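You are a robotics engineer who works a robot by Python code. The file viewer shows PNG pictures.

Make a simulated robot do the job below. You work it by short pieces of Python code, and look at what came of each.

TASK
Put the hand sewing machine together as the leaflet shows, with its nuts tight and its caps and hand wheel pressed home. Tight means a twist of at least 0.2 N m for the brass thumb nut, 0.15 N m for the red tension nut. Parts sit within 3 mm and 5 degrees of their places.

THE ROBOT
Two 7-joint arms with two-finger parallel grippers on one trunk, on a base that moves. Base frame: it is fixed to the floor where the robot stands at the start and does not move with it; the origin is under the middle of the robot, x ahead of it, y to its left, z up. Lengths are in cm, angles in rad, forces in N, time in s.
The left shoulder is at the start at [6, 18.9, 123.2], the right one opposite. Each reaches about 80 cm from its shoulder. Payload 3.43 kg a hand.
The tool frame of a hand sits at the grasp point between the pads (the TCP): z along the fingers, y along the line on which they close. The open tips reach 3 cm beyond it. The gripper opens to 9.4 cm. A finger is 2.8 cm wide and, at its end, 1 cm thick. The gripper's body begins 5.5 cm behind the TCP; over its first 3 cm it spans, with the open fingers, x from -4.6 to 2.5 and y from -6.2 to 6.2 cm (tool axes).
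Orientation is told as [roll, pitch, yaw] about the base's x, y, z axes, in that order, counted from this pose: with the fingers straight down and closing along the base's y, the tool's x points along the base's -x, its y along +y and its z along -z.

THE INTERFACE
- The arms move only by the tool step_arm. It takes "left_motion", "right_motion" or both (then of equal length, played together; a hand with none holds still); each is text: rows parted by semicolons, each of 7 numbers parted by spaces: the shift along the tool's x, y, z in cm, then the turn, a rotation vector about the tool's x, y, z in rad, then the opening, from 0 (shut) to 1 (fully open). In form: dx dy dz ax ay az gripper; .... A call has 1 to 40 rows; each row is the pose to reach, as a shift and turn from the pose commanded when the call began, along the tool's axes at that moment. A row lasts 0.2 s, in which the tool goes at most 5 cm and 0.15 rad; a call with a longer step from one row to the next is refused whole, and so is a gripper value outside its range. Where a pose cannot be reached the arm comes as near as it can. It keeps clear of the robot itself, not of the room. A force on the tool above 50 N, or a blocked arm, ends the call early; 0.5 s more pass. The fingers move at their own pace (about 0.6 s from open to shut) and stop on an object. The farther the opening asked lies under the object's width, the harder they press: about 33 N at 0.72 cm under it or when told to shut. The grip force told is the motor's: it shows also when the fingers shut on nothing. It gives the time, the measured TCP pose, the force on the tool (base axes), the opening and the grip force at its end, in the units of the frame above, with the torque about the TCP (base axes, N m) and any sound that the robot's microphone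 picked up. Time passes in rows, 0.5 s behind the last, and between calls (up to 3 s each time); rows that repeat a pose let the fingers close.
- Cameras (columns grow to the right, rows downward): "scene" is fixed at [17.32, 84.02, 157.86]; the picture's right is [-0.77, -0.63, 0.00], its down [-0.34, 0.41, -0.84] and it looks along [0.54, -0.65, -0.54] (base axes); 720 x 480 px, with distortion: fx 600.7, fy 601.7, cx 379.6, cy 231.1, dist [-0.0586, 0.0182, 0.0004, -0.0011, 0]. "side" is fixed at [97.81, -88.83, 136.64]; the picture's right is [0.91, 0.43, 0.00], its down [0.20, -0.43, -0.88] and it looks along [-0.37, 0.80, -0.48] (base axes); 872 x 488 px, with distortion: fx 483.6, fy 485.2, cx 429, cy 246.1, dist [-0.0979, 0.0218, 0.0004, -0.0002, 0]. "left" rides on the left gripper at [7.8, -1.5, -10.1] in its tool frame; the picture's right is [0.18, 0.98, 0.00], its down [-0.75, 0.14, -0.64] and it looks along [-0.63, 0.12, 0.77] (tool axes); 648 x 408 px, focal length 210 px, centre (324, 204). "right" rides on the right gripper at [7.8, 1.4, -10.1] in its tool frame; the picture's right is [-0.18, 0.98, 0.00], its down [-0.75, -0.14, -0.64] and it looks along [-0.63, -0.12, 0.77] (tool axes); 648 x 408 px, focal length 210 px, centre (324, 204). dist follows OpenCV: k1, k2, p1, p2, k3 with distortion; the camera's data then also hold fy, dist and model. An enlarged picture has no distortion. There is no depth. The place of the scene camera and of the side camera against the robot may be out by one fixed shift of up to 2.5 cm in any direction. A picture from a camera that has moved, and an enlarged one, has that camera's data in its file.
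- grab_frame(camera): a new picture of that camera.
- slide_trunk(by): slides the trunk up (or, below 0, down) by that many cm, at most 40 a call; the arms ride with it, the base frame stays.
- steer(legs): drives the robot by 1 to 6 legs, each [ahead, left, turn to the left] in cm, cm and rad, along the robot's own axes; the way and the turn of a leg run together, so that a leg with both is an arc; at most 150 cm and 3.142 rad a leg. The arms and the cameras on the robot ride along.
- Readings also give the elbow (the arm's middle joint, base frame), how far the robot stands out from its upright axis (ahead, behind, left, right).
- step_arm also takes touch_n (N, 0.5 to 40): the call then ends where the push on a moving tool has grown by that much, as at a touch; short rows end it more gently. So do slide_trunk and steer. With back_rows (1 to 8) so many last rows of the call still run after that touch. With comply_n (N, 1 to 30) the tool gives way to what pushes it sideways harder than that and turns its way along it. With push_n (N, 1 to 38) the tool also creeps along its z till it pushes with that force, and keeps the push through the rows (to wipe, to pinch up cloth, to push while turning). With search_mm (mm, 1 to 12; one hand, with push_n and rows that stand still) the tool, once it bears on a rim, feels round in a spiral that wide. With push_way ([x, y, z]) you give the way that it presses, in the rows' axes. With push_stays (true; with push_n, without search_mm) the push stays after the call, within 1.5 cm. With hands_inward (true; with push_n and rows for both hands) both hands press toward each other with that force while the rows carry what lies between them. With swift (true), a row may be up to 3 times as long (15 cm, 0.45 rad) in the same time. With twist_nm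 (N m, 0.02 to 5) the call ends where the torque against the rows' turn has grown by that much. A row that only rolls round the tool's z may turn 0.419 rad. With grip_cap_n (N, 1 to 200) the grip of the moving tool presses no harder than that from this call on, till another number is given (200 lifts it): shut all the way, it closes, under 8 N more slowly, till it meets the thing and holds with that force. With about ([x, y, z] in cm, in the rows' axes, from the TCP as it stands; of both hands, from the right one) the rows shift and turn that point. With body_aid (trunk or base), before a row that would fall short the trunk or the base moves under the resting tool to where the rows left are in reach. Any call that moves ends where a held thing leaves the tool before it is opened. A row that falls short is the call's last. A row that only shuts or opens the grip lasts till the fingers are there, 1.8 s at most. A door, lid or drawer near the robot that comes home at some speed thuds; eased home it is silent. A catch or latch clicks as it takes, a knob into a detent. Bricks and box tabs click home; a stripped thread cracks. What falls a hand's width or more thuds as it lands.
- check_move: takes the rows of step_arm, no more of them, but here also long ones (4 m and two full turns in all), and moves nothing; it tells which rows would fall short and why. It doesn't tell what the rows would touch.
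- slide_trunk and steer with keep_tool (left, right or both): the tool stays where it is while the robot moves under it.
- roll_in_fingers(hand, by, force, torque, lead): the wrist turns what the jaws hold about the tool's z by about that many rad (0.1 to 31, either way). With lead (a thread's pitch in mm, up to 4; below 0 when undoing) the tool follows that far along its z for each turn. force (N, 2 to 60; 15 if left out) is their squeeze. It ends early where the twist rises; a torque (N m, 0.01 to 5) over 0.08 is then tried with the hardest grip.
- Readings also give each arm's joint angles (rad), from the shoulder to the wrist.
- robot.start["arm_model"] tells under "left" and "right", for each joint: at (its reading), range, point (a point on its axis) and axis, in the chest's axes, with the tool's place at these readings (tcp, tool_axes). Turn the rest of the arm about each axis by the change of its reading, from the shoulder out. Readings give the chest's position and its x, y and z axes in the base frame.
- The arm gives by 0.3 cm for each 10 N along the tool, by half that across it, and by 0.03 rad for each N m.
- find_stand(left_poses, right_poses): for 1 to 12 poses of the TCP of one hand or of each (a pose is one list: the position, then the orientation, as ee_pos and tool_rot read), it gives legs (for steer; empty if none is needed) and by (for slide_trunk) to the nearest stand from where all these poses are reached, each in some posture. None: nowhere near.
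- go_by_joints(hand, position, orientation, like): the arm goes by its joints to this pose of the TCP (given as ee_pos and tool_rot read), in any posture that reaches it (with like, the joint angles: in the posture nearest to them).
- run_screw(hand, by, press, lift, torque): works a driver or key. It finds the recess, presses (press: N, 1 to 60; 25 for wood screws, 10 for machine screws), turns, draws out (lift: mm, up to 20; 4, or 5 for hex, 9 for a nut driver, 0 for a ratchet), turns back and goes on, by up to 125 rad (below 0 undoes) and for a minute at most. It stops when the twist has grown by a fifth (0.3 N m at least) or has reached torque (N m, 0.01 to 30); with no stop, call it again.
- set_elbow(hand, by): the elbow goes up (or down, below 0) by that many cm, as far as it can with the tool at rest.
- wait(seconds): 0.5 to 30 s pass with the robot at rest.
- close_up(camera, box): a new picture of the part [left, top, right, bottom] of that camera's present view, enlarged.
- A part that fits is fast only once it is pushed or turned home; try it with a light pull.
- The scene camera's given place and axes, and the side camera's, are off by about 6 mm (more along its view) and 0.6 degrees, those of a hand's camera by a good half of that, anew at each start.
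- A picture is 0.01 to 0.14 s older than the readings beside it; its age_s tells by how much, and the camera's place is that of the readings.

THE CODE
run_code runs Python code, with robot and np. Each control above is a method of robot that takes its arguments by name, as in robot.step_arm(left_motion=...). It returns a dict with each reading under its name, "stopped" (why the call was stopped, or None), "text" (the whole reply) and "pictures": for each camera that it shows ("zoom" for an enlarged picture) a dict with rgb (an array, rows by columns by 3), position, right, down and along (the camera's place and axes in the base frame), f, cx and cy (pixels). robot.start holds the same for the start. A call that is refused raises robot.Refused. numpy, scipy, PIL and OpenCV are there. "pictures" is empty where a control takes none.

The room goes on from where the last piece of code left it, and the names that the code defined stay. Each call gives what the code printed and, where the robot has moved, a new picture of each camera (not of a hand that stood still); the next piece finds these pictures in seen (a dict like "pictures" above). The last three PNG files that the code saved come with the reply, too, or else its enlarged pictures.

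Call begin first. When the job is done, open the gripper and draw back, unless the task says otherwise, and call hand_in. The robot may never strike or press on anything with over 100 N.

Request:
begin()

```text
The code runs in /workdir/runs/start0.
time_s: 0.0
left_ee_pos: [34.78, 3.81, 120.55]
left_tool_rot: [0.0, 0.001, -0.002]
left_ft_force: [0.0, 0.4, -0.9]
left_moment: [-0.02, 0.01, 0.04]
left_gripper_width: 9.42
left_grip_force: 0.1
left_joint angles: [-0.48, 0.126, 0.061, 2.002, 0.0, 0.953, 0.48]
left_elbow: [13.56, 14.9, 153.9]
right_ee_pos: [32.0, -26.02, 119.89]
right_tool_rot: [0.0, 0.001, -0.001]
right_ft_force: [-0.2, 0.0, 0.1]
right_moment: [-0.02, 0.0, -0.03]
right_gripper_width: 9.37
right_grip_force: 0.1
right_joint angles: [0.272, -0.086, 0.185, 2.147, 0.0, 0.895, -0.272]
right_elbow: [9.65, -19.68, 154.45]
trunk travel left (down, up): [-80.4, 18.6]
robot x, y, heading: [0.06, 0.25, -0.001]
stands out: [39.9, 23.0, 27.7, 32.3]
chest position: [0.03, -0.01, 123.42]
chest axes: [[1.0, 0.0, -0.0004], [0.0, 1.0, 0.0002], [0.0004, -0.0002, 1.0]]
at 0 s; pictures: scene, right, left, side
```

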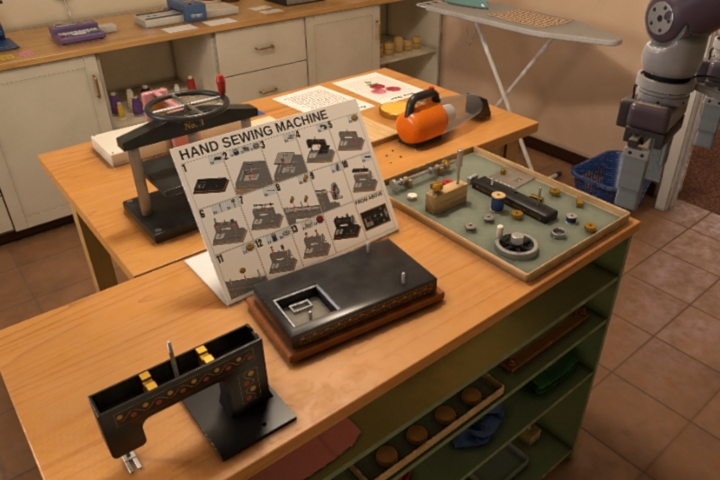

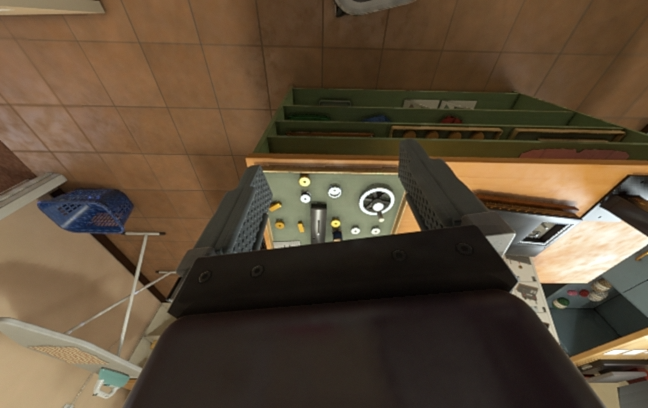

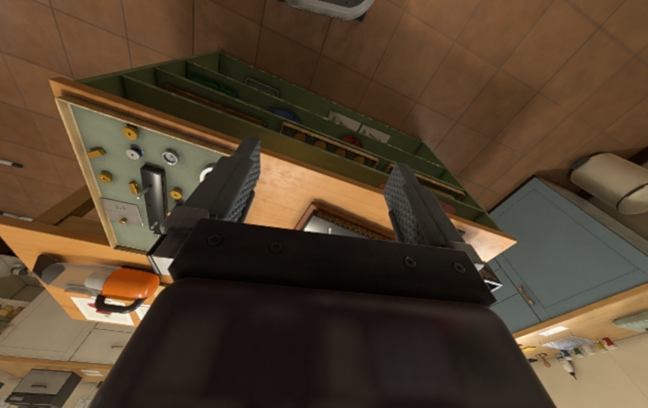

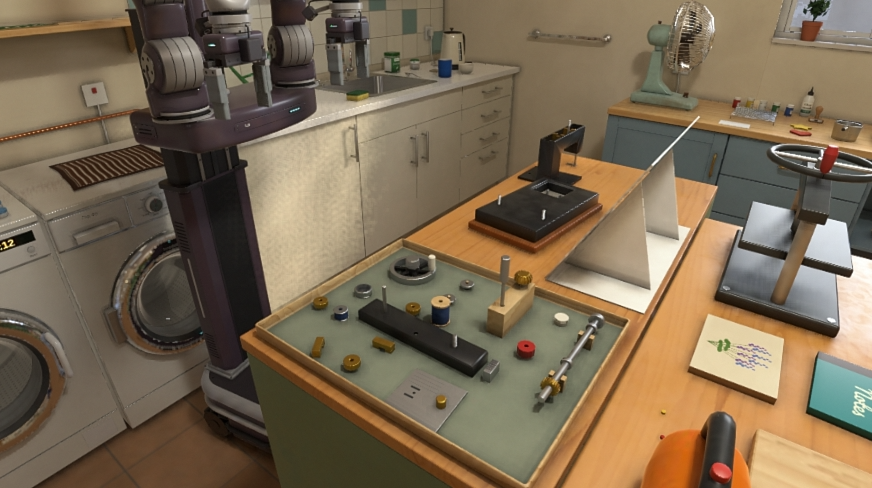

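```python
from PIL import Image
import cv2
def save(p,name):
    Image.fromarray(p['rgb'].astype(np.uint8)).save(name)
r=robot.close_up(camera='scene',box=[160,90,410,310])
print(r.keys()); print(r['text']); p=r['pictures']['zoom']; print({k:v for k,v in p.items() if k!='rgb'},p['rgb'].shape)
print(robot.start.keys()); print(robot.start['arm_model'])
```

```text
dict_keys(['stopped', 'text', '2.18 times; it has an f, cx and cy of its own', 'pictures'])
2.18 times; it has an f, cx and cy of its own
{'position': array([ 17.32,  84.02, 157.86]), 'right': array([-0.7734, -0.6339,  0.    ]), 'down': array([-0.3396,  0.4143, -0.8444]), 'along': array([ 0.5353, -0.6531, -0.5356]), 'f': 1306.8, 'cx': 567.8, 'cy': 309.5, 'age_s': 0.093} (482, 720, 3)
dict_keys(['stopped', 'text', 'time_s', 'left_ee_pos', 'left_tool_rot', 'left_ft_force', 'left_moment', 'left_gripper_width', 'left_grip_force', 'left_joint angles', 'left_elbow', 'right_ee_pos', 'right_tool_rot', 'right_ft_force', 'right_moment', 'right_gripper_width', 'right_grip_force', 'right_joint angles', 'right_elbow', 'trunk travel left (down, up)', 'robot x, y, heading', 'stands out', 'chest position', 'chest axes', 'pictures', 'arm_model'])
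{'left': {'at': [-0.48049, 0.12479, 0.06144, 2.00242, 0.0, 0.95312, 0.48049], 'range': [[-2.25147, 2.25147], [-0.31416, 2.70526], [-0.45379, 1.65806], [0.03491, 2.56563], [-2.86234, 2.86234], [-2.00713, 0.95993], [-3.00197, 3.00197]], 'point': [[5.96, 18.91, -10.09], [5.96, 18.91, -0.09], [7.7, 18.0, 15.66], [13.33, 15.07, 30.62], [21.37, 10.88, 28.44], [34.66, 3.95, 17.79], [34.66, 3.95, 10.79]], 'axis': [[-0.0004, 0.0002, 1.0], [0.4622, 0.8868, -0.0001], [0.4622, 0.8868, -0.0001], [0.4622, 0.8868, -0.0001], [-0.723, 0.3769, 0.579], [0.4623, 0.8867, 0.0], [-0.0002, 0.0001, 1.0]], 'slides': [False, False, False, False, False, False, False], 'tcp': [34.67, 3.95, -2.71], 'tool_axes': [[-1.0, 0.0, -0.0002], [0.0, 1.0, -0.0001], [0.0002, -0.0001, -1.0]]}, 'right': {'at': [0.27157, -0.08604, 0.18518, 2.1471, -0.00017, 0.89553, -0.27157], 'range': [[-2.25147, 2.25147], [-0.31416, 2.70526], [-0.45379, 1.65806], [0.03491, 2.56563], [-2.86234, 2.86234], [-2.00713, 0.95993], [-3.00197, 3.00197]], 'point': [[5.96, -18.85, -10.08], [5.96, -18.85, -0.08], [4.64, -18.48, 15.73], [9.47, -19.83, 31.19], [18.07, -22.22, 28.49], [31.9, -26.08, 17.0], [31.9, -26.08, 10.0]], 'axis': [[0.0004, -0.0002, -1.0], [0.2683, 0.9633, -0.0001], [0.2683, 0.9633, -0.0001], [0.2683, 0.9633, -0.0001], [0.7521, -0.2096, -0.6249], [0.2683, 0.9633, -0.0002], [0.0003, -0.0003, -1.0]], 'slides': [False, False, False, False, False, False, False], 'tcp': [31.9, -26.08, -3.5], 'tool_axes': [[-1.0, -0.0001, -0.0003], [-0.0001, 1.0, -0.0003], [0.0003, -0.0003, -1.0]]}}
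at 0 s; pictures: 002_zoom.png
```

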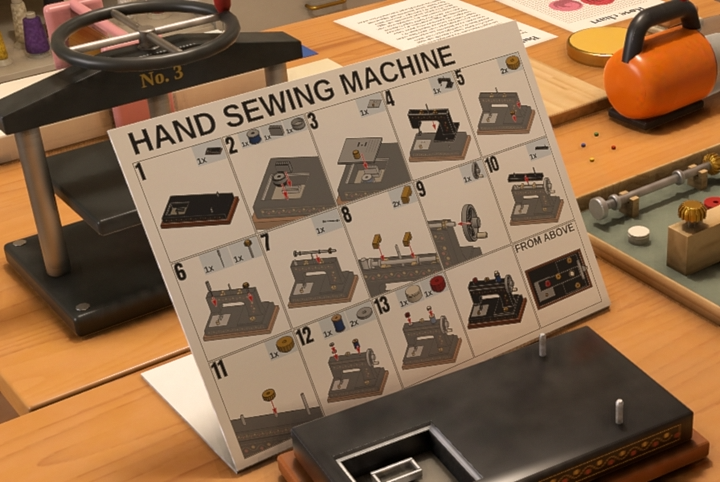

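```python
def zoom(cam,box,name=None):
    r=robot.close_up(camera=cam,box=[float(b) for b in box]); p=r['pictures']['zoom']
    if name: save(p,name)
    return p
a=zoom('scene',[175,135,280,205],'a.png')
b=zoom('scene',[265,105,370,175],'b.png')
c=zoom('scene',[195,190,300,260],'c.png')
```

```text
at 0 s; pictures: a.png, b.png, c.png
```

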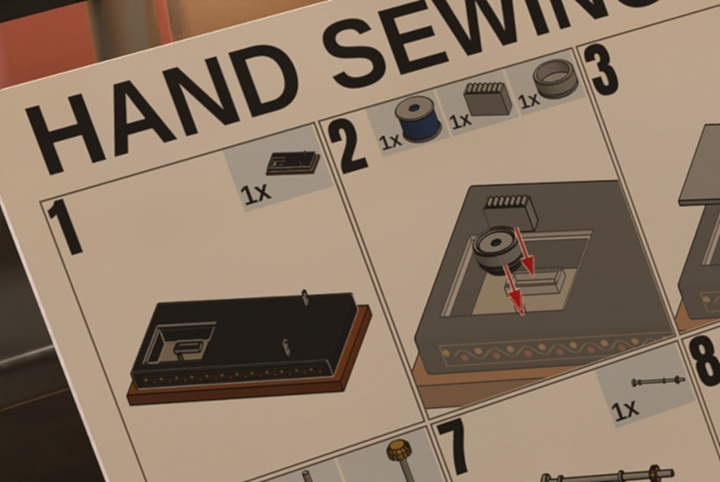

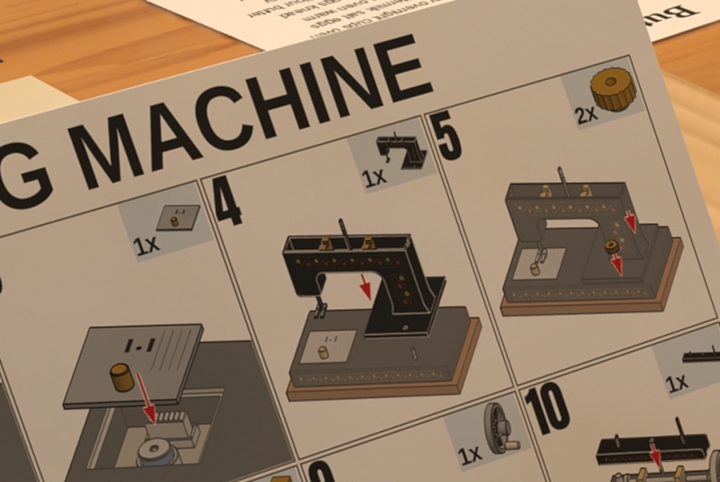

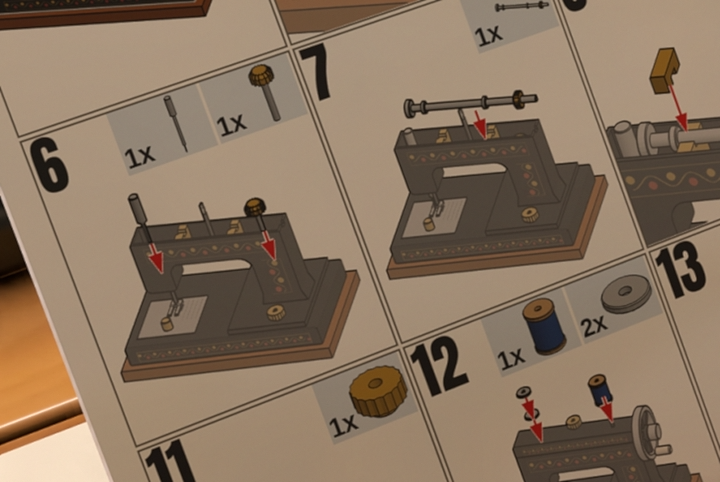

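```python
a=zoom('scene',[280,160,385,230],'a.png')
b=zoom('scene',[205,240,310,310],'b.png')
c=zoom('scene',[295,200,400,270],'c.png')
```

```text
at 0 s; pictures: a.png, b.png, c.png
```

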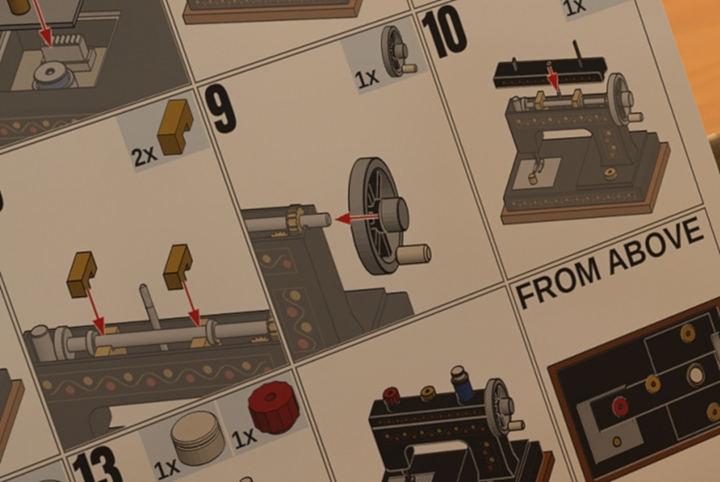

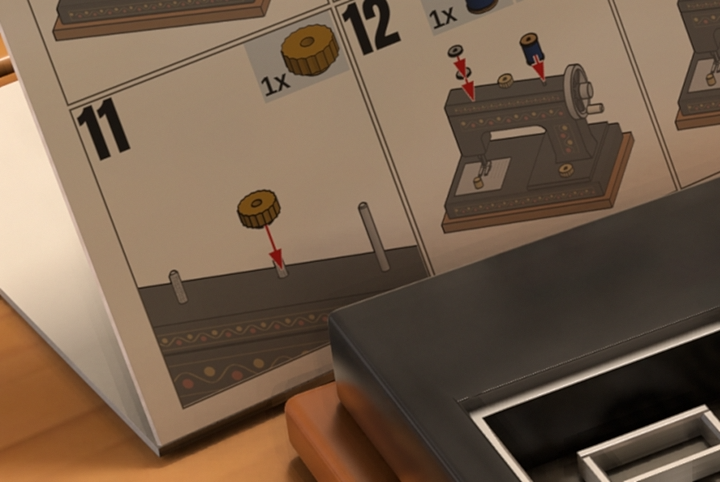

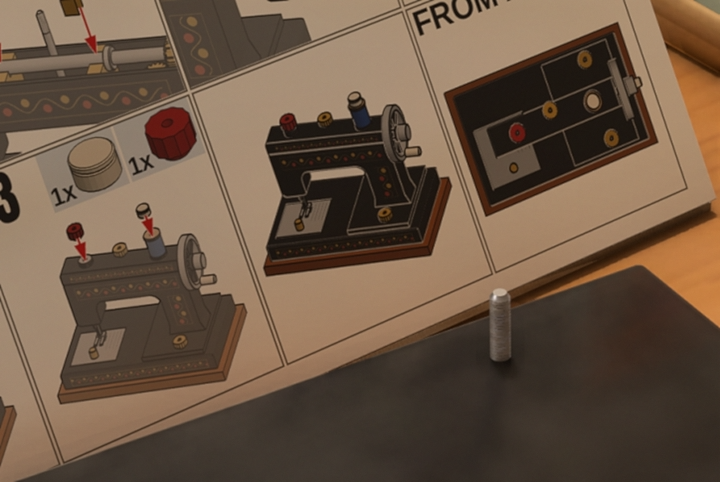

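```python
a=zoom('scene',[222,135,282,195],'a.png')
b=zoom('scene',[265,125,325,185],'b.png')
c=zoom('scene',[275,175,335,235],'c.png')
```

```text
at 0 s; pictures: a.png, b.png, c.png
```

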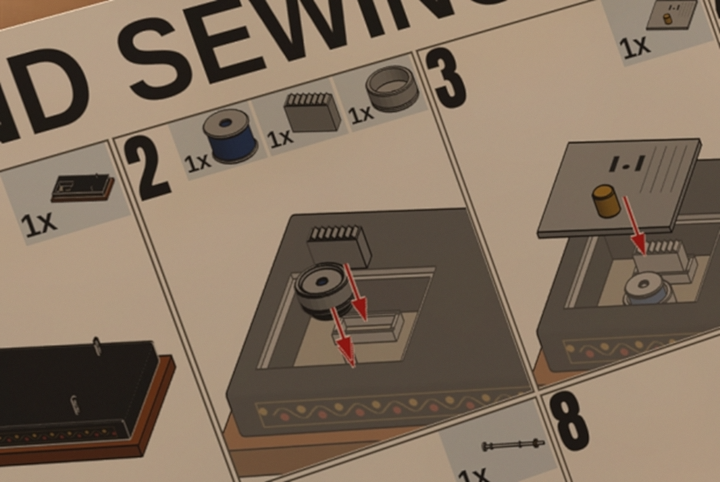

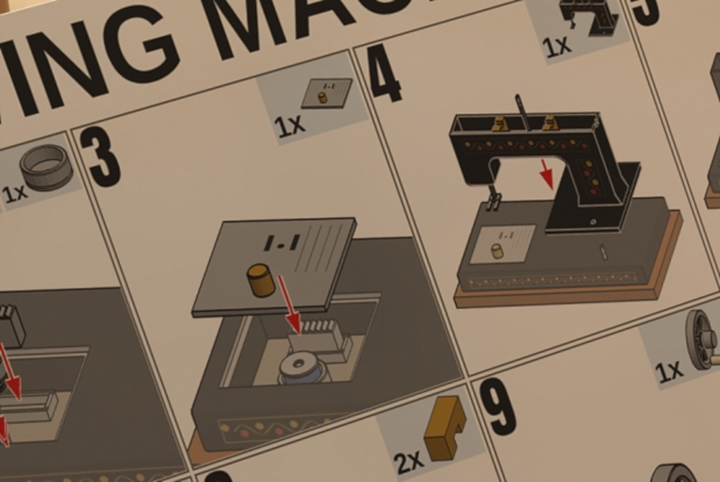

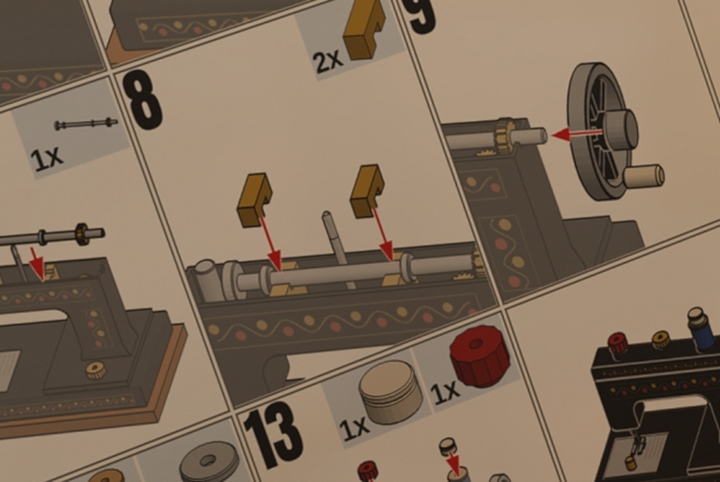

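```python
a=zoom('side',[250,230,640,488],'a.png')
b=zoom('side',[290,245,490,385],'b.png')
c=zoom('side',[440,245,640,425],'c.png')
```

```text
at 0 s; pictures: a.png, b.png, c.png
```

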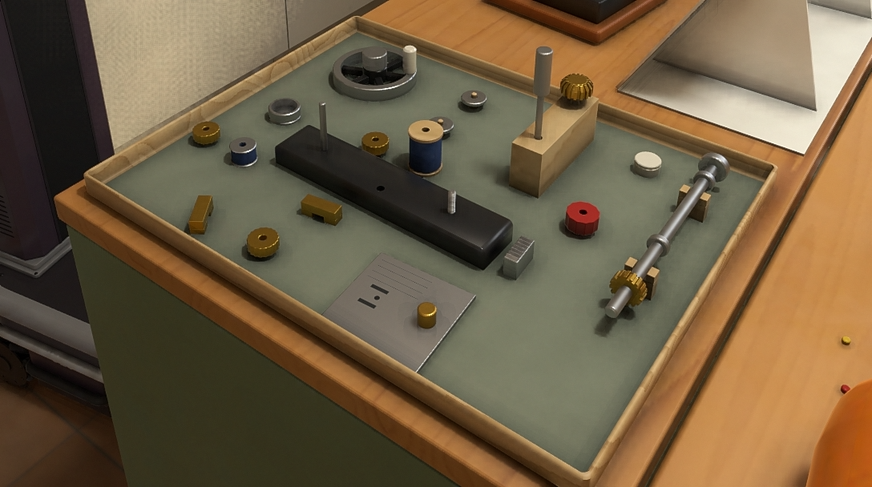

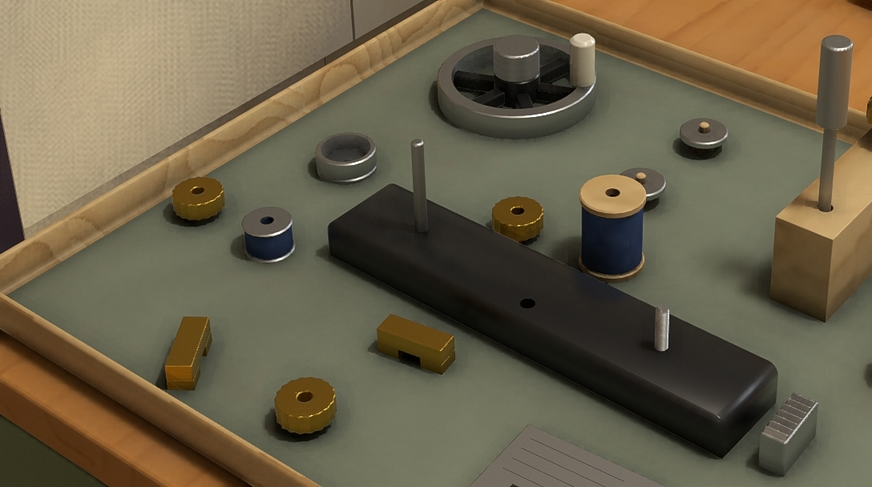

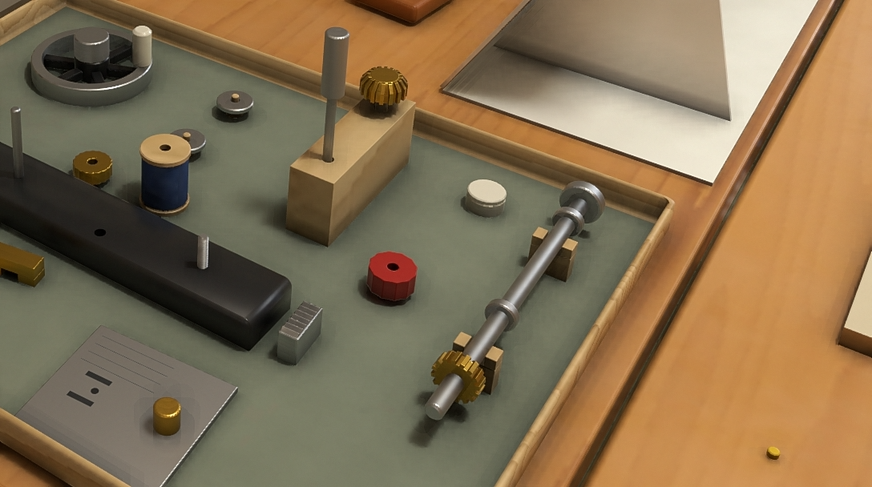

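```python
a=zoom('scene',[230,235,460,375],'a.png')
b=zoom('scene',[70,310,320,480],'b.png')
c=zoom('scene',[380,135,640,290],'c.png')
```

```text
at 0 s; pictures: a.png, b.png, c.png
```

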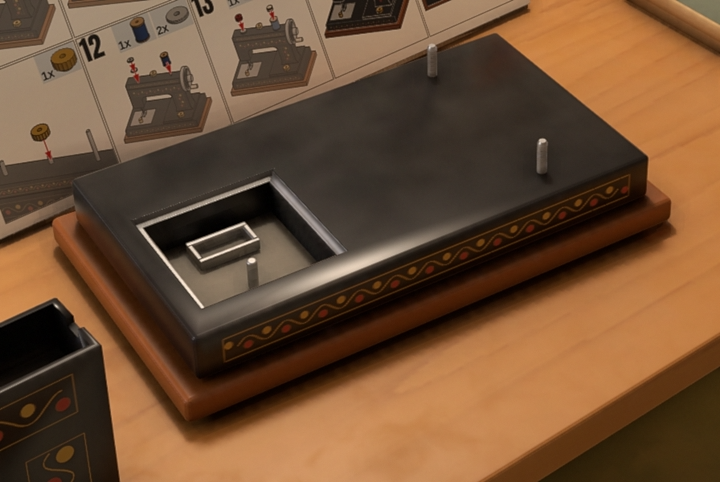

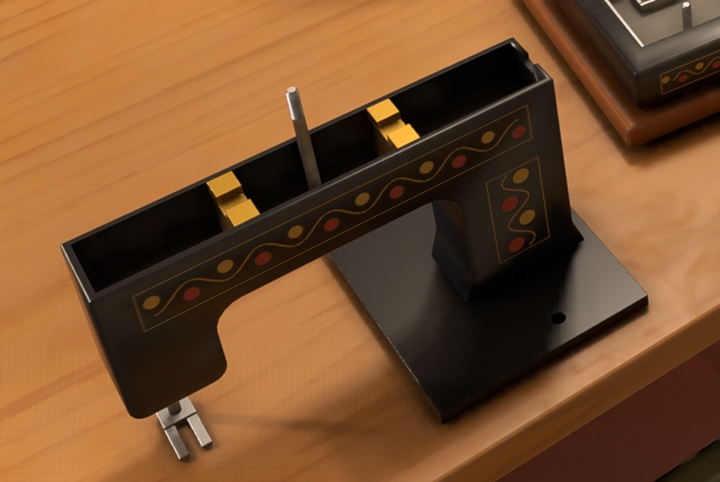

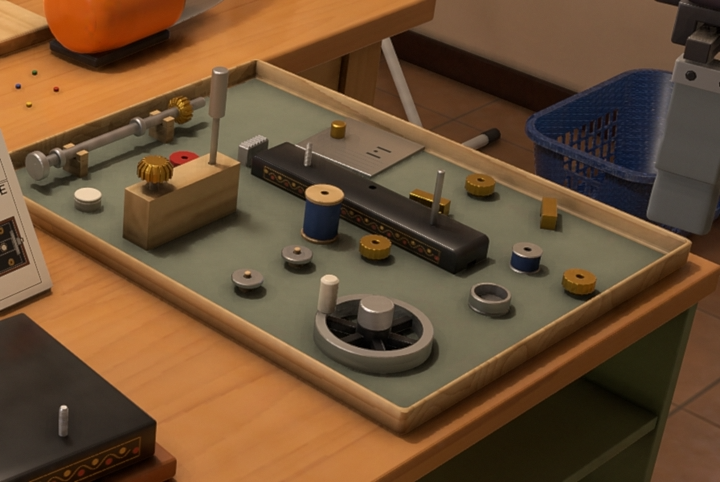

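```python
from scipy.spatial.transform import Rotation as Rot
np.set_printoptions(precision=3,suppress=True,linewidth=160)
def ray(p,u,v):
    if 'dist' in p and p.get('dist') is not None:
        K=np.array([[p['f'],0,p['cx']],[0,p.get('fy',p['f']),p['cy']],[0,0,1.]])
        x,y=cv2.undistortPoints(np.array([[[u,v]]],float),K,np.array(p['dist'],float))[0,0]
    else:
        x=(u-p['cx'])/p['f']; y=(v-p['cy'])/p['f']
    d=np.array(p['along'])+x*np.array(p['right'])+y*np.array(p['down'])
    return np.array(p['position'],float),d/np.linalg.norm(d)
def proj(p,P):
    d=np.array(P,float)-p['position']
    z=d@p['along']; x=(d@p['right'])/z; y=(d@p['down'])/z
    if p.get('dist') is not None:
        k1,k2,p1,p2,k3=p['dist']; r2=x*x+y*y; s=1+k1*r2+k2*r2*r2
        x,y=x*s+2*p1*x*y+p2*(r2+2*x*x), y*s+p1*(r2+2*y*y)+2*p2*x*y
    return np.array([p['cx']+p['f']*x,p['cy']+p.get('fy',p['f'])*y]).T
def tri(*rays):
    A=np.zeros((3,3));b=np.zeros(3)
    for o,d in rays:
        M=np.eye(3)-np.outer(d,d);A+=M;b+=M@o
    P=np.linalg.solve(A,b)
    res=[float(np.linalg.norm(np.cross(P-o,d))) for o,d in rays]
    return P,np.round(res,3)
def onz(p,u,v,z):
    o,d=ray(p,u,v); return o+d*(z-o[2])/d[2]
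S_tray=zoom('scene',[380,135,640,290]); D_tray=zoom('side',[250,230,640,488])
pts={'needlebar top':((220,70),(544,50)),'spoolpin top':((441,173),(323,104)),'tens pin top':((308,145),(452,192)),'spool top':((323,191),(426,129)),
'nutA':((579,276),(206,128)),'nutB':((480,180),(263,237)),'nutC':((375,242),(375,138)),'bobbin':((526,249),(243,144)),'case':((490,294),(285,106)),'wheelhub':((376,303),(375,53)),
'handle':((329,279),(410,49)),'disc1':((247,275),(474,95)),'disc2':((297,251),(444,121)),'white':((88,194),(647,158)),'red':((183,157),(583,211)),'knob':((338,123),(427,308)),'corner':((404,414),(358,18)),'corner2':((690,241),(86,177)),'corner3':((255,61),(589,482))}
for k,(a,b) in pts.items(): print(k,*tri(ray(S_tray,*a),ray(D_tray,*b)))
print(robot.start['pictures']['scene'].keys())
a=zoom('side',[460,110,620,260],'a.png'); D_base=a
S_base=zoom('scene',[230,235,460,375]); S_arm=zoom('scene',[70,310,320,480])
```

```text
needlebar top [ 81.833 -25.126  99.979] [0.901 0.901]
spoolpin top [ 64.272 -32.36   93.606] [0.897 0.897]
tens pin top [ 77.896 -34.931  90.502] [1.006 1.006]
spool top [ 72.439 -27.983  90.737] [0.977 0.977]
nutA [ 51.854 -33.65   88.019] [0.903 0.903]
nutB [ 65.187 -43.926  87.858] [1.027 1.027]
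nutC [ 67.074 -27.797  87.918] [0.941 0.941]
bobbin [ 56.764 -34.506  88.258] [0.952 0.952]
case [ 56.331 -26.742  87.764] [0.859 0.859]
wheelhub [ 61.261 -16.484  89.864] [0.837 0.837]
handle [ 64.995 -15.664  90.889] [0.852 0.852]
disc1 [ 72.606 -16.44   87.79 ] [0.858 0.858]
disc2 [ 71.572 -22.274  87.827] [0.709 0.709]
white [ 90.755 -19.124  87.561] [0.825 0.825]
red [ 87.614 -29.582  88.063] [0.953 0.953]
knob [ 80.275 -45.175  88.023] [1.055 1.055]
corner [54.05  -7.252 88.051] [0.622 0.622]
corner2 [ 46.98  -44.615  88.222] [0.787 0.787]
corner3 [ 94.439 -53.114  87.401] [1. 1.]
dict_keys(['position', 'right', 'down', 'along', 'f', 'cx', 'cy', 'fy', 'dist', 'model', 'age_s', 'rgb'])
at 0 s; pictures: a.png
```

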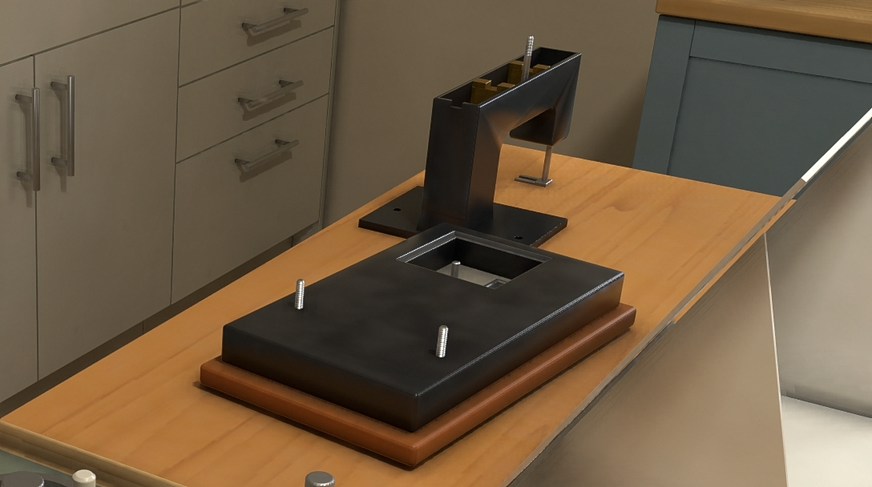

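```python
pts={'stud near':((542,141),(300,282)),'stud far':((432,46),(443,327)),'bobbin pin':((252,260),(456,263)),'top corner nr':((647,158),(224,327)),'top corner fr':((497,34),(416,396)),'top corner fl':((74,180),(623,273))}
for k,(a,b) in pts.items(): print(k,*tri(ray(S_base,*a),ray(D_base,*b)))
pts={'arm stud':((292,90),(531,38)),'foot hole':((559,318),(397,209)),'foot corner':((647,297),(359,219))}
for k,(a,b) in pts.items(): print(k,*tri(ray(S_arm,*a),ray(D_base,*b)))
S0=robot.start['pictures']['scene'];D0=robot.start['pictures']['side']
for k,(a,b) in {'leaf top L':((168,150),(698,117)),'leaf top R':((356,99),(648,170)),'leaf bot R':((399,233),(547,280))}.items(): print(k,*tri(ray(S0,*a),ray(D0,*b)))
for uv in [(641,222),(277,480),(0,330),(80,480)]: print(uv,onz(S0,*uv,85.5))
for k,uv in {'a':(63,245),'b':(93,298),'c':(513,39),'d':(551,77)}.items(): print(k,onz(S_arm,*uv,100))
```

```text
stud near [68.708 13.541 93.314] [0.73 0.73]
stud far [80.017 10.132 93.329] [0.701 0.701]
bobbin pin [76.739 29.541 90.458] [0.642 0.642]
top corner nr [64.813  8.33  91.002] [0.706 0.706]
top corner fr [80.035  3.59  90.955] [0.687 0.687]
top corner fl [89.264 31.583 91.071] [0.606 0.606]
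arm stud [ 75.949  56.001 102.658] [0.59 0.59]
foot hole [66.985 49.181 87.059] [0.547 0.547]
foot corner [64.467 45.204 86.973] [0.548 0.548]
leaf top L [107.793  32.556 112.724] [0.58 0.58]
leaf top R [ 99.347  -8.953 112.12 ] [0.89 0.89]
leaf bot R [85.113 -6.099 85.673] [0.418 0.418]
(641, 222) [ 44.988 -45.953  85.5  ]
(277, 480) [60.212 53.834 85.5  ]
(0, 330) [121.727  65.34   85.5  ]
(80, 480) [81.025 71.395 85.5  ]
a [ 78.897  67.109 100.   ]
b [ 75.01  67.81 100.  ]
c [ 74.023  45.012 100.   ]
d [ 70.266  45.689 100.   ]
at 0 s; pictures: none, as the robot has not moved
```

```python
import time
R0p=robot.start['pictures']['right'];L0p=robot.start['pictures']['left']
print({k:v for k,v in R0p.items() if k!='rgb'})
print('cab foot',onz(R0p,292,88,0),onz(R0p,520,92,0),onz(L0p,222,50,0),onz(L0p,420,140,0))
print('table edge',onz(R0p,247,157,85.5),onz(R0p,640,160,85.5),onz(L0p,50,78,85.5),onz(L0p,517,241,85.5))
for z in (5,10,20): print('foot',z,onz(R0p,375,14,z),onz(R0p,340,14,z),onz(R0p,415,3,z),onz(L0p,362,18,z),onz(L0p,300,8,z))
print('basket',onz(S0,600,205,0),onz(S0,572,175,20),onz(R0p,130,215,15))
print('iron',onz(R0p,128,233,0),onz(R0p,165,233,0))
a=zoom('side',[120,280,360,488],'a.png')
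b=zoom('right',[230,0,520,180],'b.png')
```

```text
{'position': array([ 24.29, -24.68, 129.92]), 'right': array([ 0.184,  0.983, -0.   ]), 'down': array([ 0.753, -0.141,  0.642]), 'along': array([ 0.631, -0.118, -0.767]), 'f': 210.2, 'cx': 324.0, 'cy': 204.0, 'age_s': 0.044}
cab foot [ 45.992 -46.708   0.   ] [71.309 77.657  0.   ] [ 44.716 -46.437   0.   ] [70.078 73.684  0.   ]
table edge [ 43.576 -46.485  85.5  ] [61.271 43.79  85.5  ] [ 43.393 -46.675  85.5  ] [68.13  74.867 85.5  ]
foot 5 [23.796 -1.708  5.   ] [ 20.954 -16.885   5.   ] [23.411 15.323  5.   ] [20.409 18.519  5.   ] [22.261 -9.168  5.   ]
foot 10 [23.816 -2.628 10.   ] [ 21.087 -17.197  10.   ] [23.446 13.722 10.   ] [20.667 17.875 10.   ] [22.445 -8.711 10.   ]
foot 20 [23.856 -4.467 20.   ] [ 21.354 -17.821  20.   ] [23.516 10.52  20.   ] [21.183 16.587 20.   ] [22.814 -7.798 20.   ]
basket [ 100.846 -202.809    0.   ] [ 113.284 -186.889   20.   ] [ 102.778 -186.609   15.   ]
iron [ 132.249 -226.701    0.   ] [ 138.458 -193.548    0.   ]
at 0 s; pictures: a.png, b.png
```

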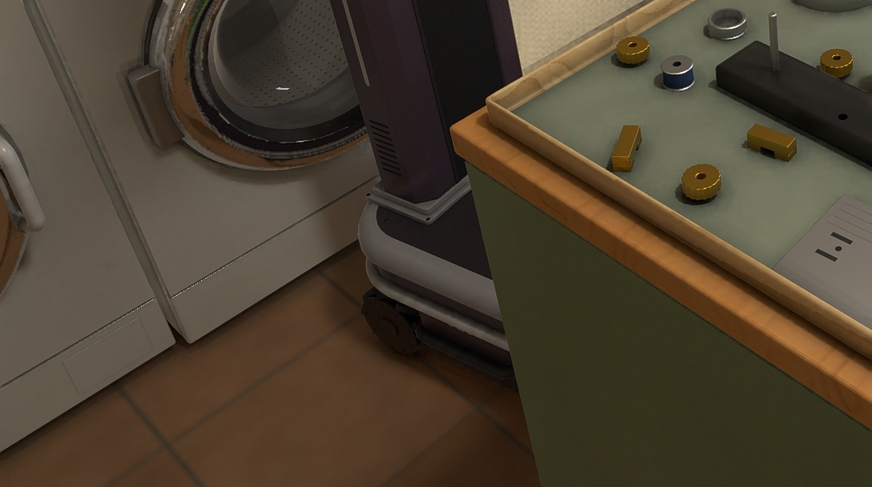

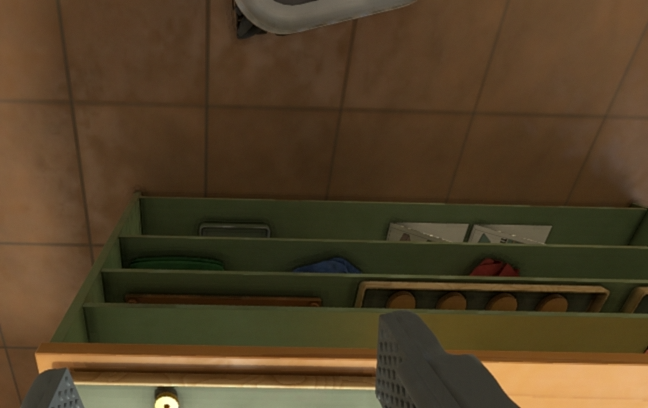

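```python
RD=np.diag([-1.,1.,-1.])
TY=-0.199
nT=np.array([np.cos(TY),np.sin(TY),0]); tT=np.array([-np.sin(TY),np.cos(TY),0]); Z=np.array([0,0,1.])
def T2B(a,b,z=0): return (a+51.85)*nT+b*tT+z*Z
def B2T(p): p=np.array(p,float); return np.array([p@nT-51.85,p@tT,p[2]])
def rpy2R(r): return Rot.from_euler('xyz',r).as_matrix()@RD
def R2rpy(R): return Rot.from_matrix(R@RD).as_euler('xyz')
def Rd(yaw,pitch=0,roll=0): return rpy2R([roll,pitch,yaw])
last=dict(robot.start); G={'left':1.0,'right':1.0}
def upd(r):
    for k,v in r.items(): last[k]=v
    return r
def pose(h): return np.array(last[h+'_ee_pos'],float),rpy2R(last[h+'_tool_rot'])
def info(h,r=None):
    r=r or last
    print(h,'pos',r[h+'_ee_pos'],'rpy',r[h+'_tool_rot'],'F',r[h+'_ft_force'],'M',r[h+'_moment'],'w',r[h+'_gripper_width'],'gf',r[h+'_grip_force'],'stop:',r.get('stopped'))
def extra(r):
    std=('time_s','left_','right_','trunk travel','robot x','stands out','chest ','at ')
    ls=[l for l in r['text'].split('\n') if not l.startswith(std)]
    if ls: print('  >>',' | '.join(ls))
def fmt(rows): return '; '.join(' '.join('%.4f'%x for x in r) for r in rows)
def mkrows(h,pos=None,R=None,g=None,step=3.0,rstep=0.12,hold=1,n=None):
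    p0,R0=pose(h)
    d=np.zeros(3) if pos is None else R0.T@(np.array(pos,float)-p0)
    rv=np.zeros(3) if R is None else Rot.from_matrix(R0.T@R).as_rotvec()
    g=G[h] if g is None else g
    if n is None: n=int(max(1,np.ceil(np.linalg.norm(d)/step),np.ceil(np.linalg.norm(rv)/rstep)))
    rows=[list(d*i/n)+list(rv*i/n)+[g] for i in range(1,n+1)]
    return rows+[rows[-1]]*hold
def step(h,rows,quiet=False,**kw):
    r=upd(robot.step_arm(**{h+'_motion':fmt(rows)},**kw)); G[h]=rows[-1][6]
    if not quiet or r['stopped']: info(h,r)
    extra(r)
    return r
def goto(h,pos=None,R=None,g=None,step_=3.0,rstep=0.12,hold=1,quiet=False,**kw):
    return step(h,mkrows(h,pos,R,g,step_,rstep,hold),quiet=quiet,**kw)
def rel(h,d,g=None,step_=2.0,hold=1,quiet=False,**kw):
    return goto(h,pose(h)[0]+np.array(d,float),None,g,step_,hold=hold,quiet=quiet,**kw)
def chk(h,pos=None,R=None):
    r=robot.check_move(**{h+'_motion':fmt(mkrows(h,pos,R,None,5,0.15,0)[-40:])}); print(r['text']); return r
def drive(a,b,yaw,**kw):
    x,y,hd=last['robot x, y, heading']; P=T2B(a,b); d=P[:2]-[x,y]
    c,s=np.cos(hd),np.sin(hd); legs=[]
    dth=(yaw-hd+np.pi)%(2*np.pi)-np.pi
    if abs(dth)>0.004: legs.append([0,0,float(dth)]); c,s=np.cos(yaw),np.sin(yaw)
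    if np.linalg.norm(d)>0.3: legs.append([float(c*d[0]+s*d[1]),float(-s*d[0]+c*d[1]),0])
    r=upd(robot.steer(legs=legs,**kw)); x,y,hd=r['robot x, y, heading']
    print('robot at',B2T([x,y,0])[:2],hd,r['stopped']); extra(r); return r
def trunk(by,**kw):
    r=upd(robot.slide_trunk(by=by,**kw)); print('chest',r['chest position'],r['stopped']); extra(r); return r
r=drive(-30,8,TY); print(r['text'])
```

```text
robot at [-30.303   7.426] -0.195 None
time_s: 3.1
left_ee_pos: [57.28, 0.37, 120.69]
left_tool_rot: [0.002, -0.001, -0.198]
left_ft_force: [-0.3, -0.5, 0.1]
left_moment: [-0.01, 0.01, 0.0]
left_gripper_width: 9.42
left_grip_force: 0.0
left_joint angles: [-0.482, 0.124, 0.061, 2.004, 0.0, 0.953, 0.482]
left_elbow: [38.7, 15.49, 154.0]
right_ee_pos: [48.75, -28.48, 119.87]
right_tool_rot: [0.0, 0.0, -0.199]
right_ft_force: [0.2, 0.4, -0.3]
right_moment: [-0.02, -0.04, -0.01]
right_gripper_width: 9.37
right_grip_force: 0.0
right_joint angles: [0.272, -0.087, 0.185, 2.147, 0.0, 0.897, -0.272]
right_elbow: [27.83, -17.84, 154.48]
trunk travel left (down, up): [-80.4, 18.6]
robot x, y, heading: [22.59, 3.02, -0.195]
stands out: [39.9, 24.7, 27.7, 32.4]
chest position: [22.42, 3.49, 123.38]
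chest axes: [[0.9803, -0.1976, 0.0], [0.1976, 0.9803, 0.0003], [-0.0001, -0.0003, 1.0]]
at 3 s; pictures: scene, right, left, side
```

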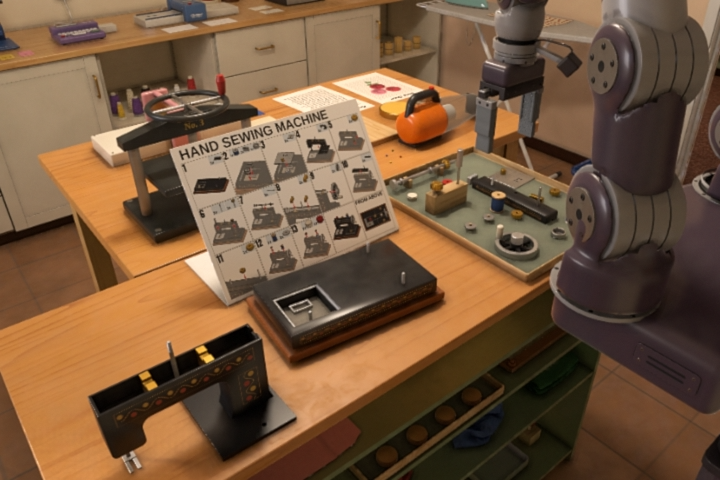

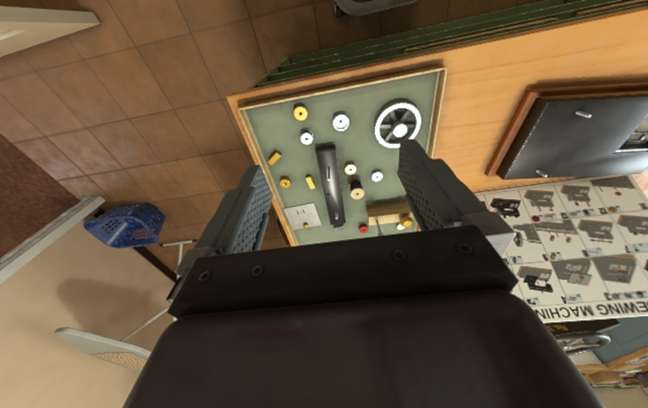

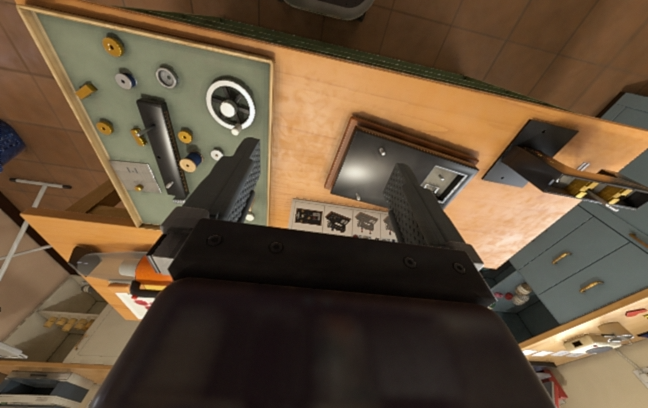

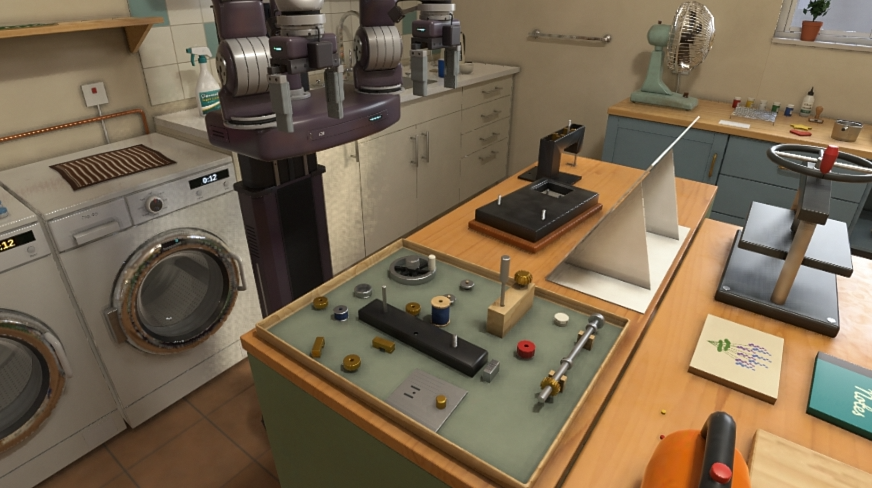

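```python
def rxy():
    c=np.array(last['chest position']); ax=np.array(last['chest axes']); return c[0],c[1],np.arctan2(ax[0,1],ax[0,0])
def drive(a,b,yaw,**kw):
    x,y,hd=rxy(); P=T2B(a,b); d=P[:2]-[x,y]
    c,s=np.cos(hd),np.sin(hd); legs=[]
    dth=(yaw-hd+np.pi)%(2*np.pi)-np.pi
    if abs(dth)>0.01: legs.append([0,0,float(dth)]); c,s=np.cos(yaw),np.sin(yaw)
    if np.linalg.norm(d)>0.3: legs.append([float(c*d[0]+s*d[1]),float(-s*d[0]+c*d[1]),0])
    if not legs: return last
    r=upd(robot.steer(legs=legs,**kw)); x,y,hd=rxy()
    print('robot at',B2T([x,y,0])[:2],round(hd,3),r['stopped']); extra(r); return r
chk('right',T2B(16,-15,102),Rd(TY))
t0=time.time()
r=goto('right',T2B(16,-15,102),Rd(TY)); print(time.time()-t0); print(B2T(pose('right')[0]))
t0=time.time()
a=zoom('right',[200,0,470,170],'a.png'); print(time.time()-t0,a['rgb'].shape,a['f'])
```

```text
every row is in reach
right pos [63.33, -28.16, 102.08] rpy [0.0, 0.002, -0.199] F [0.3, -0.1, 1.1] M [-0.02, 0.0, 0.0] w 9.37 gf 0.0 stop: None
  >> right joints allow a turn about the tool's z of: [2.967, -2.793]
1.2377159595489502
[ 15.797 -15.085 102.08 ]
0.7935817241668701 (408, 648, 3) 504.4
at 5 s; pictures: scene, right, side, a.png
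```

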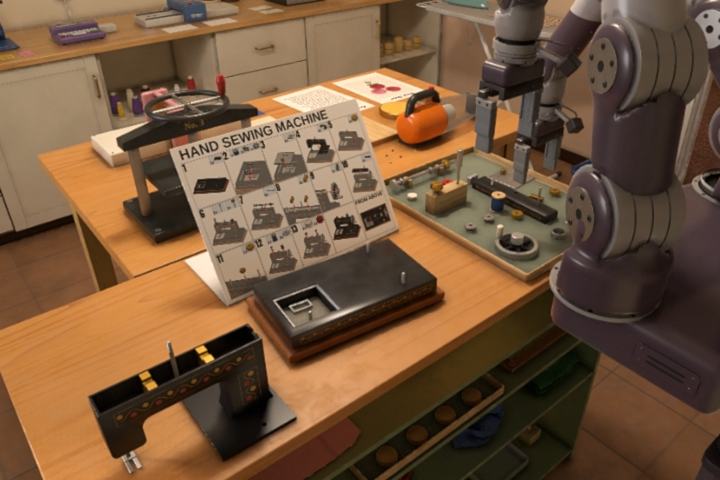

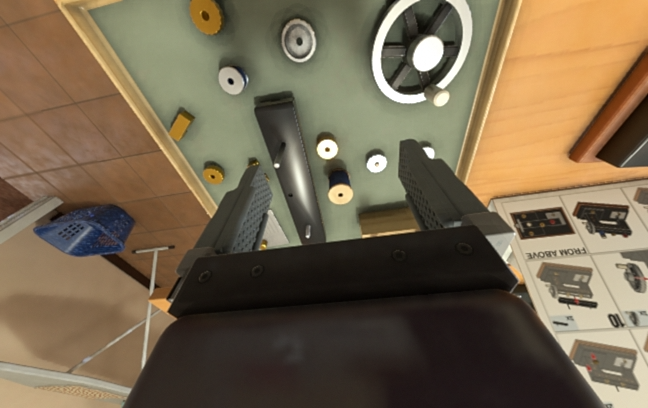

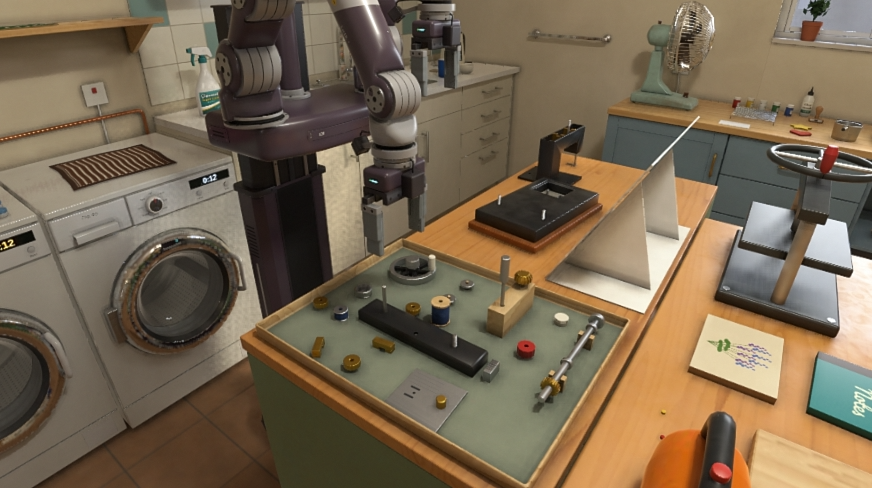

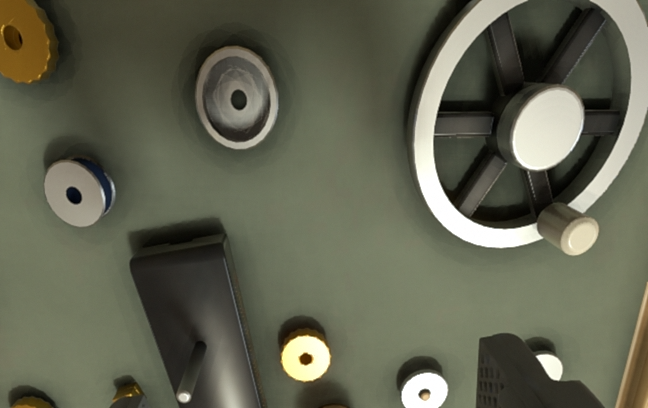

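```python
from scipy.ndimage import map_coordinates, gaussian_filter
from scipy.optimize import least_squares
import os,glob
CAL={c:np.zeros(6) for c in ('left','right','scene','side')}
SIZE={'left':(648,408),'right':(648,408),'scene':(720,480),'side':(872,488)}
def cor(p,cam=None,x=None):
    cam=cam or p['cam']; q=dict(p); q['cam']=cam
    raw=p.get('raw') or {k:np.array(p[k],float) for k in ('position','right','down','along')}
    q['raw']=raw; x=CAL[cam] if x is None else x
    Rc=np.array([raw['right'],raw['down'],raw['along']]).T
    U,_,Vt=np.linalg.svd(Rc); Rc=U@Vt
    q['position']=raw['position']+Rc@x[:3]; Rn=Rc@Rot.from_rotvec(x[3:6]).as_matrix()
    q['right'],q['down'],q['along']=Rn.T
    return q
def grab(cam): return cor(robot.grab_frame(camera=cam)['pictures'][cam],cam)
def zoom(cam,box,name=None):
    p=cor(robot.close_up(camera=cam,box=[float(b) for b in box])['pictures']['zoom'],cam)
    if name: save(p,name)
    return p
def zat(cam,P,half,name=None,full=None):
    """zoom on base-frame point P, with half-size in cm"""
    f=full or grab(cam); P=np.array(P,float)
    pts=np.array([P+half*np.array(s) for s in [(1,0,0),(-1,0,0),(0,1,0),(0,-1,0),(.7,.7,0),(.7,-.7,0),(-.7,.7,0),(-.7,-.7,0),(0,0,.5),(0,0,-.5)]])
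    uv=proj(f,pts); W,H=SIZE[cam]; lo=uv.min(0); hi=uv.max(0); c=(lo+hi)/2
    s=max((hi[0]-lo[0])/W,(hi[1]-lo[1])/H,1/8); s=min(s,1); w,h=W*s,H*s
    l=np.clip(c[0]-w/2,0,W-w); t=np.clip(c[1]-h/2,0,H-h)
    return zoom(cam,[l,t,l+w,t+h],name)
def samp(p,P,gray=False):
    sh=P.shape[:-1]; uv=proj(p,P.reshape(-1,3)); im=p['rgb'].astype(float)
    if gray: return map_coordinates(im.mean(2),[uv[:,1],uv[:,0]],order=1,cval=np.nan).reshape(sh)
    return np.stack([map_coordinates(im[...,c],[uv[:,1],uv[:,0]],order=1).reshape(sh) for c in range(3)],-1)
def ortho(p,c,half,N=600,gam=1.0,grid=1.0,marks=(),circ=()):
    """top view in bench coords: up=+a, left=+b; c=(a,b,z)"""
    s=np.linspace(half,-half,N); A,B=np.meshgrid(c[0]+s,c[1]+s,indexing='ij')
    P=(A[...,None]+51.85)*nT+B[...,None]*tT+c[2]*Z
    im=samp(p,P); im=(255*(im/255)**gam).astype(np.uint8).copy()
    px=lambda a,b:((c[1]+half-b)/(2*half)*(N-1),(c[0]+half-a)/(2*half)*(N-1))
    if grid:
        As=np.arange(np.ceil((c[0]-half)/grid),np.floor((c[0]+half)/grid)+1)*grid; Bs=np.arange(np.ceil((c[1]-half)/grid),np.floor((c[1]+half)/grid)+1)*grid
        for a in As:
            cv2.putText(im,'%g'%a,(2,int(px(a,0)[1])+4),0,0.4,(0,255,255),1)
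            for b in Bs:
                x,y=px(a,b); cv2.circle(im,(int(round(x)),int(round(y))),1,(0,255,255),-1)
        for b in Bs: cv2.putText(im,'%g'%b,(int(px(0,b)[0])-10,12),0,0.4,(0,255,255),1)
    for m in marks:
        x,y=px(m[0],m[1]); cv2.drawMarker(im,(int(round(x)),int(round(y))),(255,0,0),0,10,1)
    for a,b,r in circ:
        x,y=px(a,b); cv2.circle(im,(int(x*16),int(y*16)),int(r/(2*half)*(N-1)*16),(255,0,255),1,cv2.LINE_AA,4)
    return im
def sv(im,name): Image.fromarray(im).save(name)
def tile(ims,cols):
    h=max(i.shape[0] for i in ims); w=max(i.shape[1] for i in ims); rows=-(-len(ims)//cols)
    o=np.zeros((rows*h,cols*w,3),np.uint8)
    for k,i in enumerate(ims): o[k//cols*h:k//cols*h+i.shape[0],k%cols*w:k%cols*w+i.shape[1]]=i
    return o
def fitc(p,c,r,search=0.6,sign=1,ang=(0,360),fixr=False,w=0.08):
    """fit a level circle (bench coords c=(a,b,z)); sign=+1: brighter outside, -1: brighter inside, 0: any. returns a,b,r,rms,score"""
    c=np.array(c,float); th=np.radians(np.linspace(ang[0],ang[1],72,endpoint=False)); U=np.cos(th)[:,None]*nT+np.sin(th)[:,None]*tT
    C=T2B(*c)
    if search>0:
        g=np.arange(-search,search+1e-6,0.03); O=(g[:,None,None]*nT+g[None,:,None]*tT+C)[:,:,None,:]
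        D=np.log(samp(p,O+U[::2]*(r+0.05),True)+20)-np.log(samp(p,O+U[::2]*(r-0.05),True)+20)
        D=np.nan_to_num(np.abs(D) if sign==0 else D*sign); sc=np.tanh(D*3).mean(-1)
        i,j=np.unravel_index(sc.argmax(),sc.shape); C=O[i,j,0]; score=sc.max()
    else: score=0
    for it in range(3):
        rr=np.linspace(r-w,r+w,41); I=samp(p,C+U[:,None,:]*rr[None,:,None],True); I=np.nan_to_num(I)
        D=gaussian_filter(I,(0.5,2),order=(0,1),mode='nearest'); D=np.abs(D) if sign==0 else D*sign
        k=D.argmax(1); e=rr[k]; wt=np.clip(D.max(1),0,None); ok=(k>0)&(k<40)&(wt>0.25*np.median(wt))
        if ok.sum()<8: return np.array([*B2T(C)[:2],r,9,0])
        f=lambda x:(e-(r if fixr else x[2])-x[0]*np.cos(th)-x[1]*np.sin(th))[ok]
        s=least_squares(f,[0,0,r],loss='cauchy',f_scale=0.01); C=C+s.x[0]*nT+s.x[1]*tT
        if not fixr: r=s.x[2]
    return np.array([*B2T(C)[:2],r,np.median(np.abs(f(s.x))),score])
F={'bobbin':[56.764,-34.506,88.258],'spool':[72.439,-27.983,90.737],'nutC':[67.074,-27.797,87.918],'nutB':[65.187,-43.926,87.858],'case':[56.331,-26.742,87.764],'hub':[61.261,-16.484,89.864]}
F={k:B2T(v) for k,v in F.items()}
f=grab('right'); ims=[]
for k,c in F.items():
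    p=zat('right',T2B(*c),3,full=f); ims.append(ortho(p,c,3,300))
sv(tile(ims,3),'a.png'); print(F)
```

```text
{'bobbin': array([ 10.615, -22.603,  88.258]), 'spool': array([ 24.691, -13.11 ,  90.737]), 'nutC': array([ 19.395, -13.989,  87.918]), 'nutB': array([ 20.734, -30.172,  87.858]), 'case': array([  8.656, -15.078,  87.764]), 'hub': array([11.461, -4.048, 89.864])}
at 5 s; pictures: a.png
```

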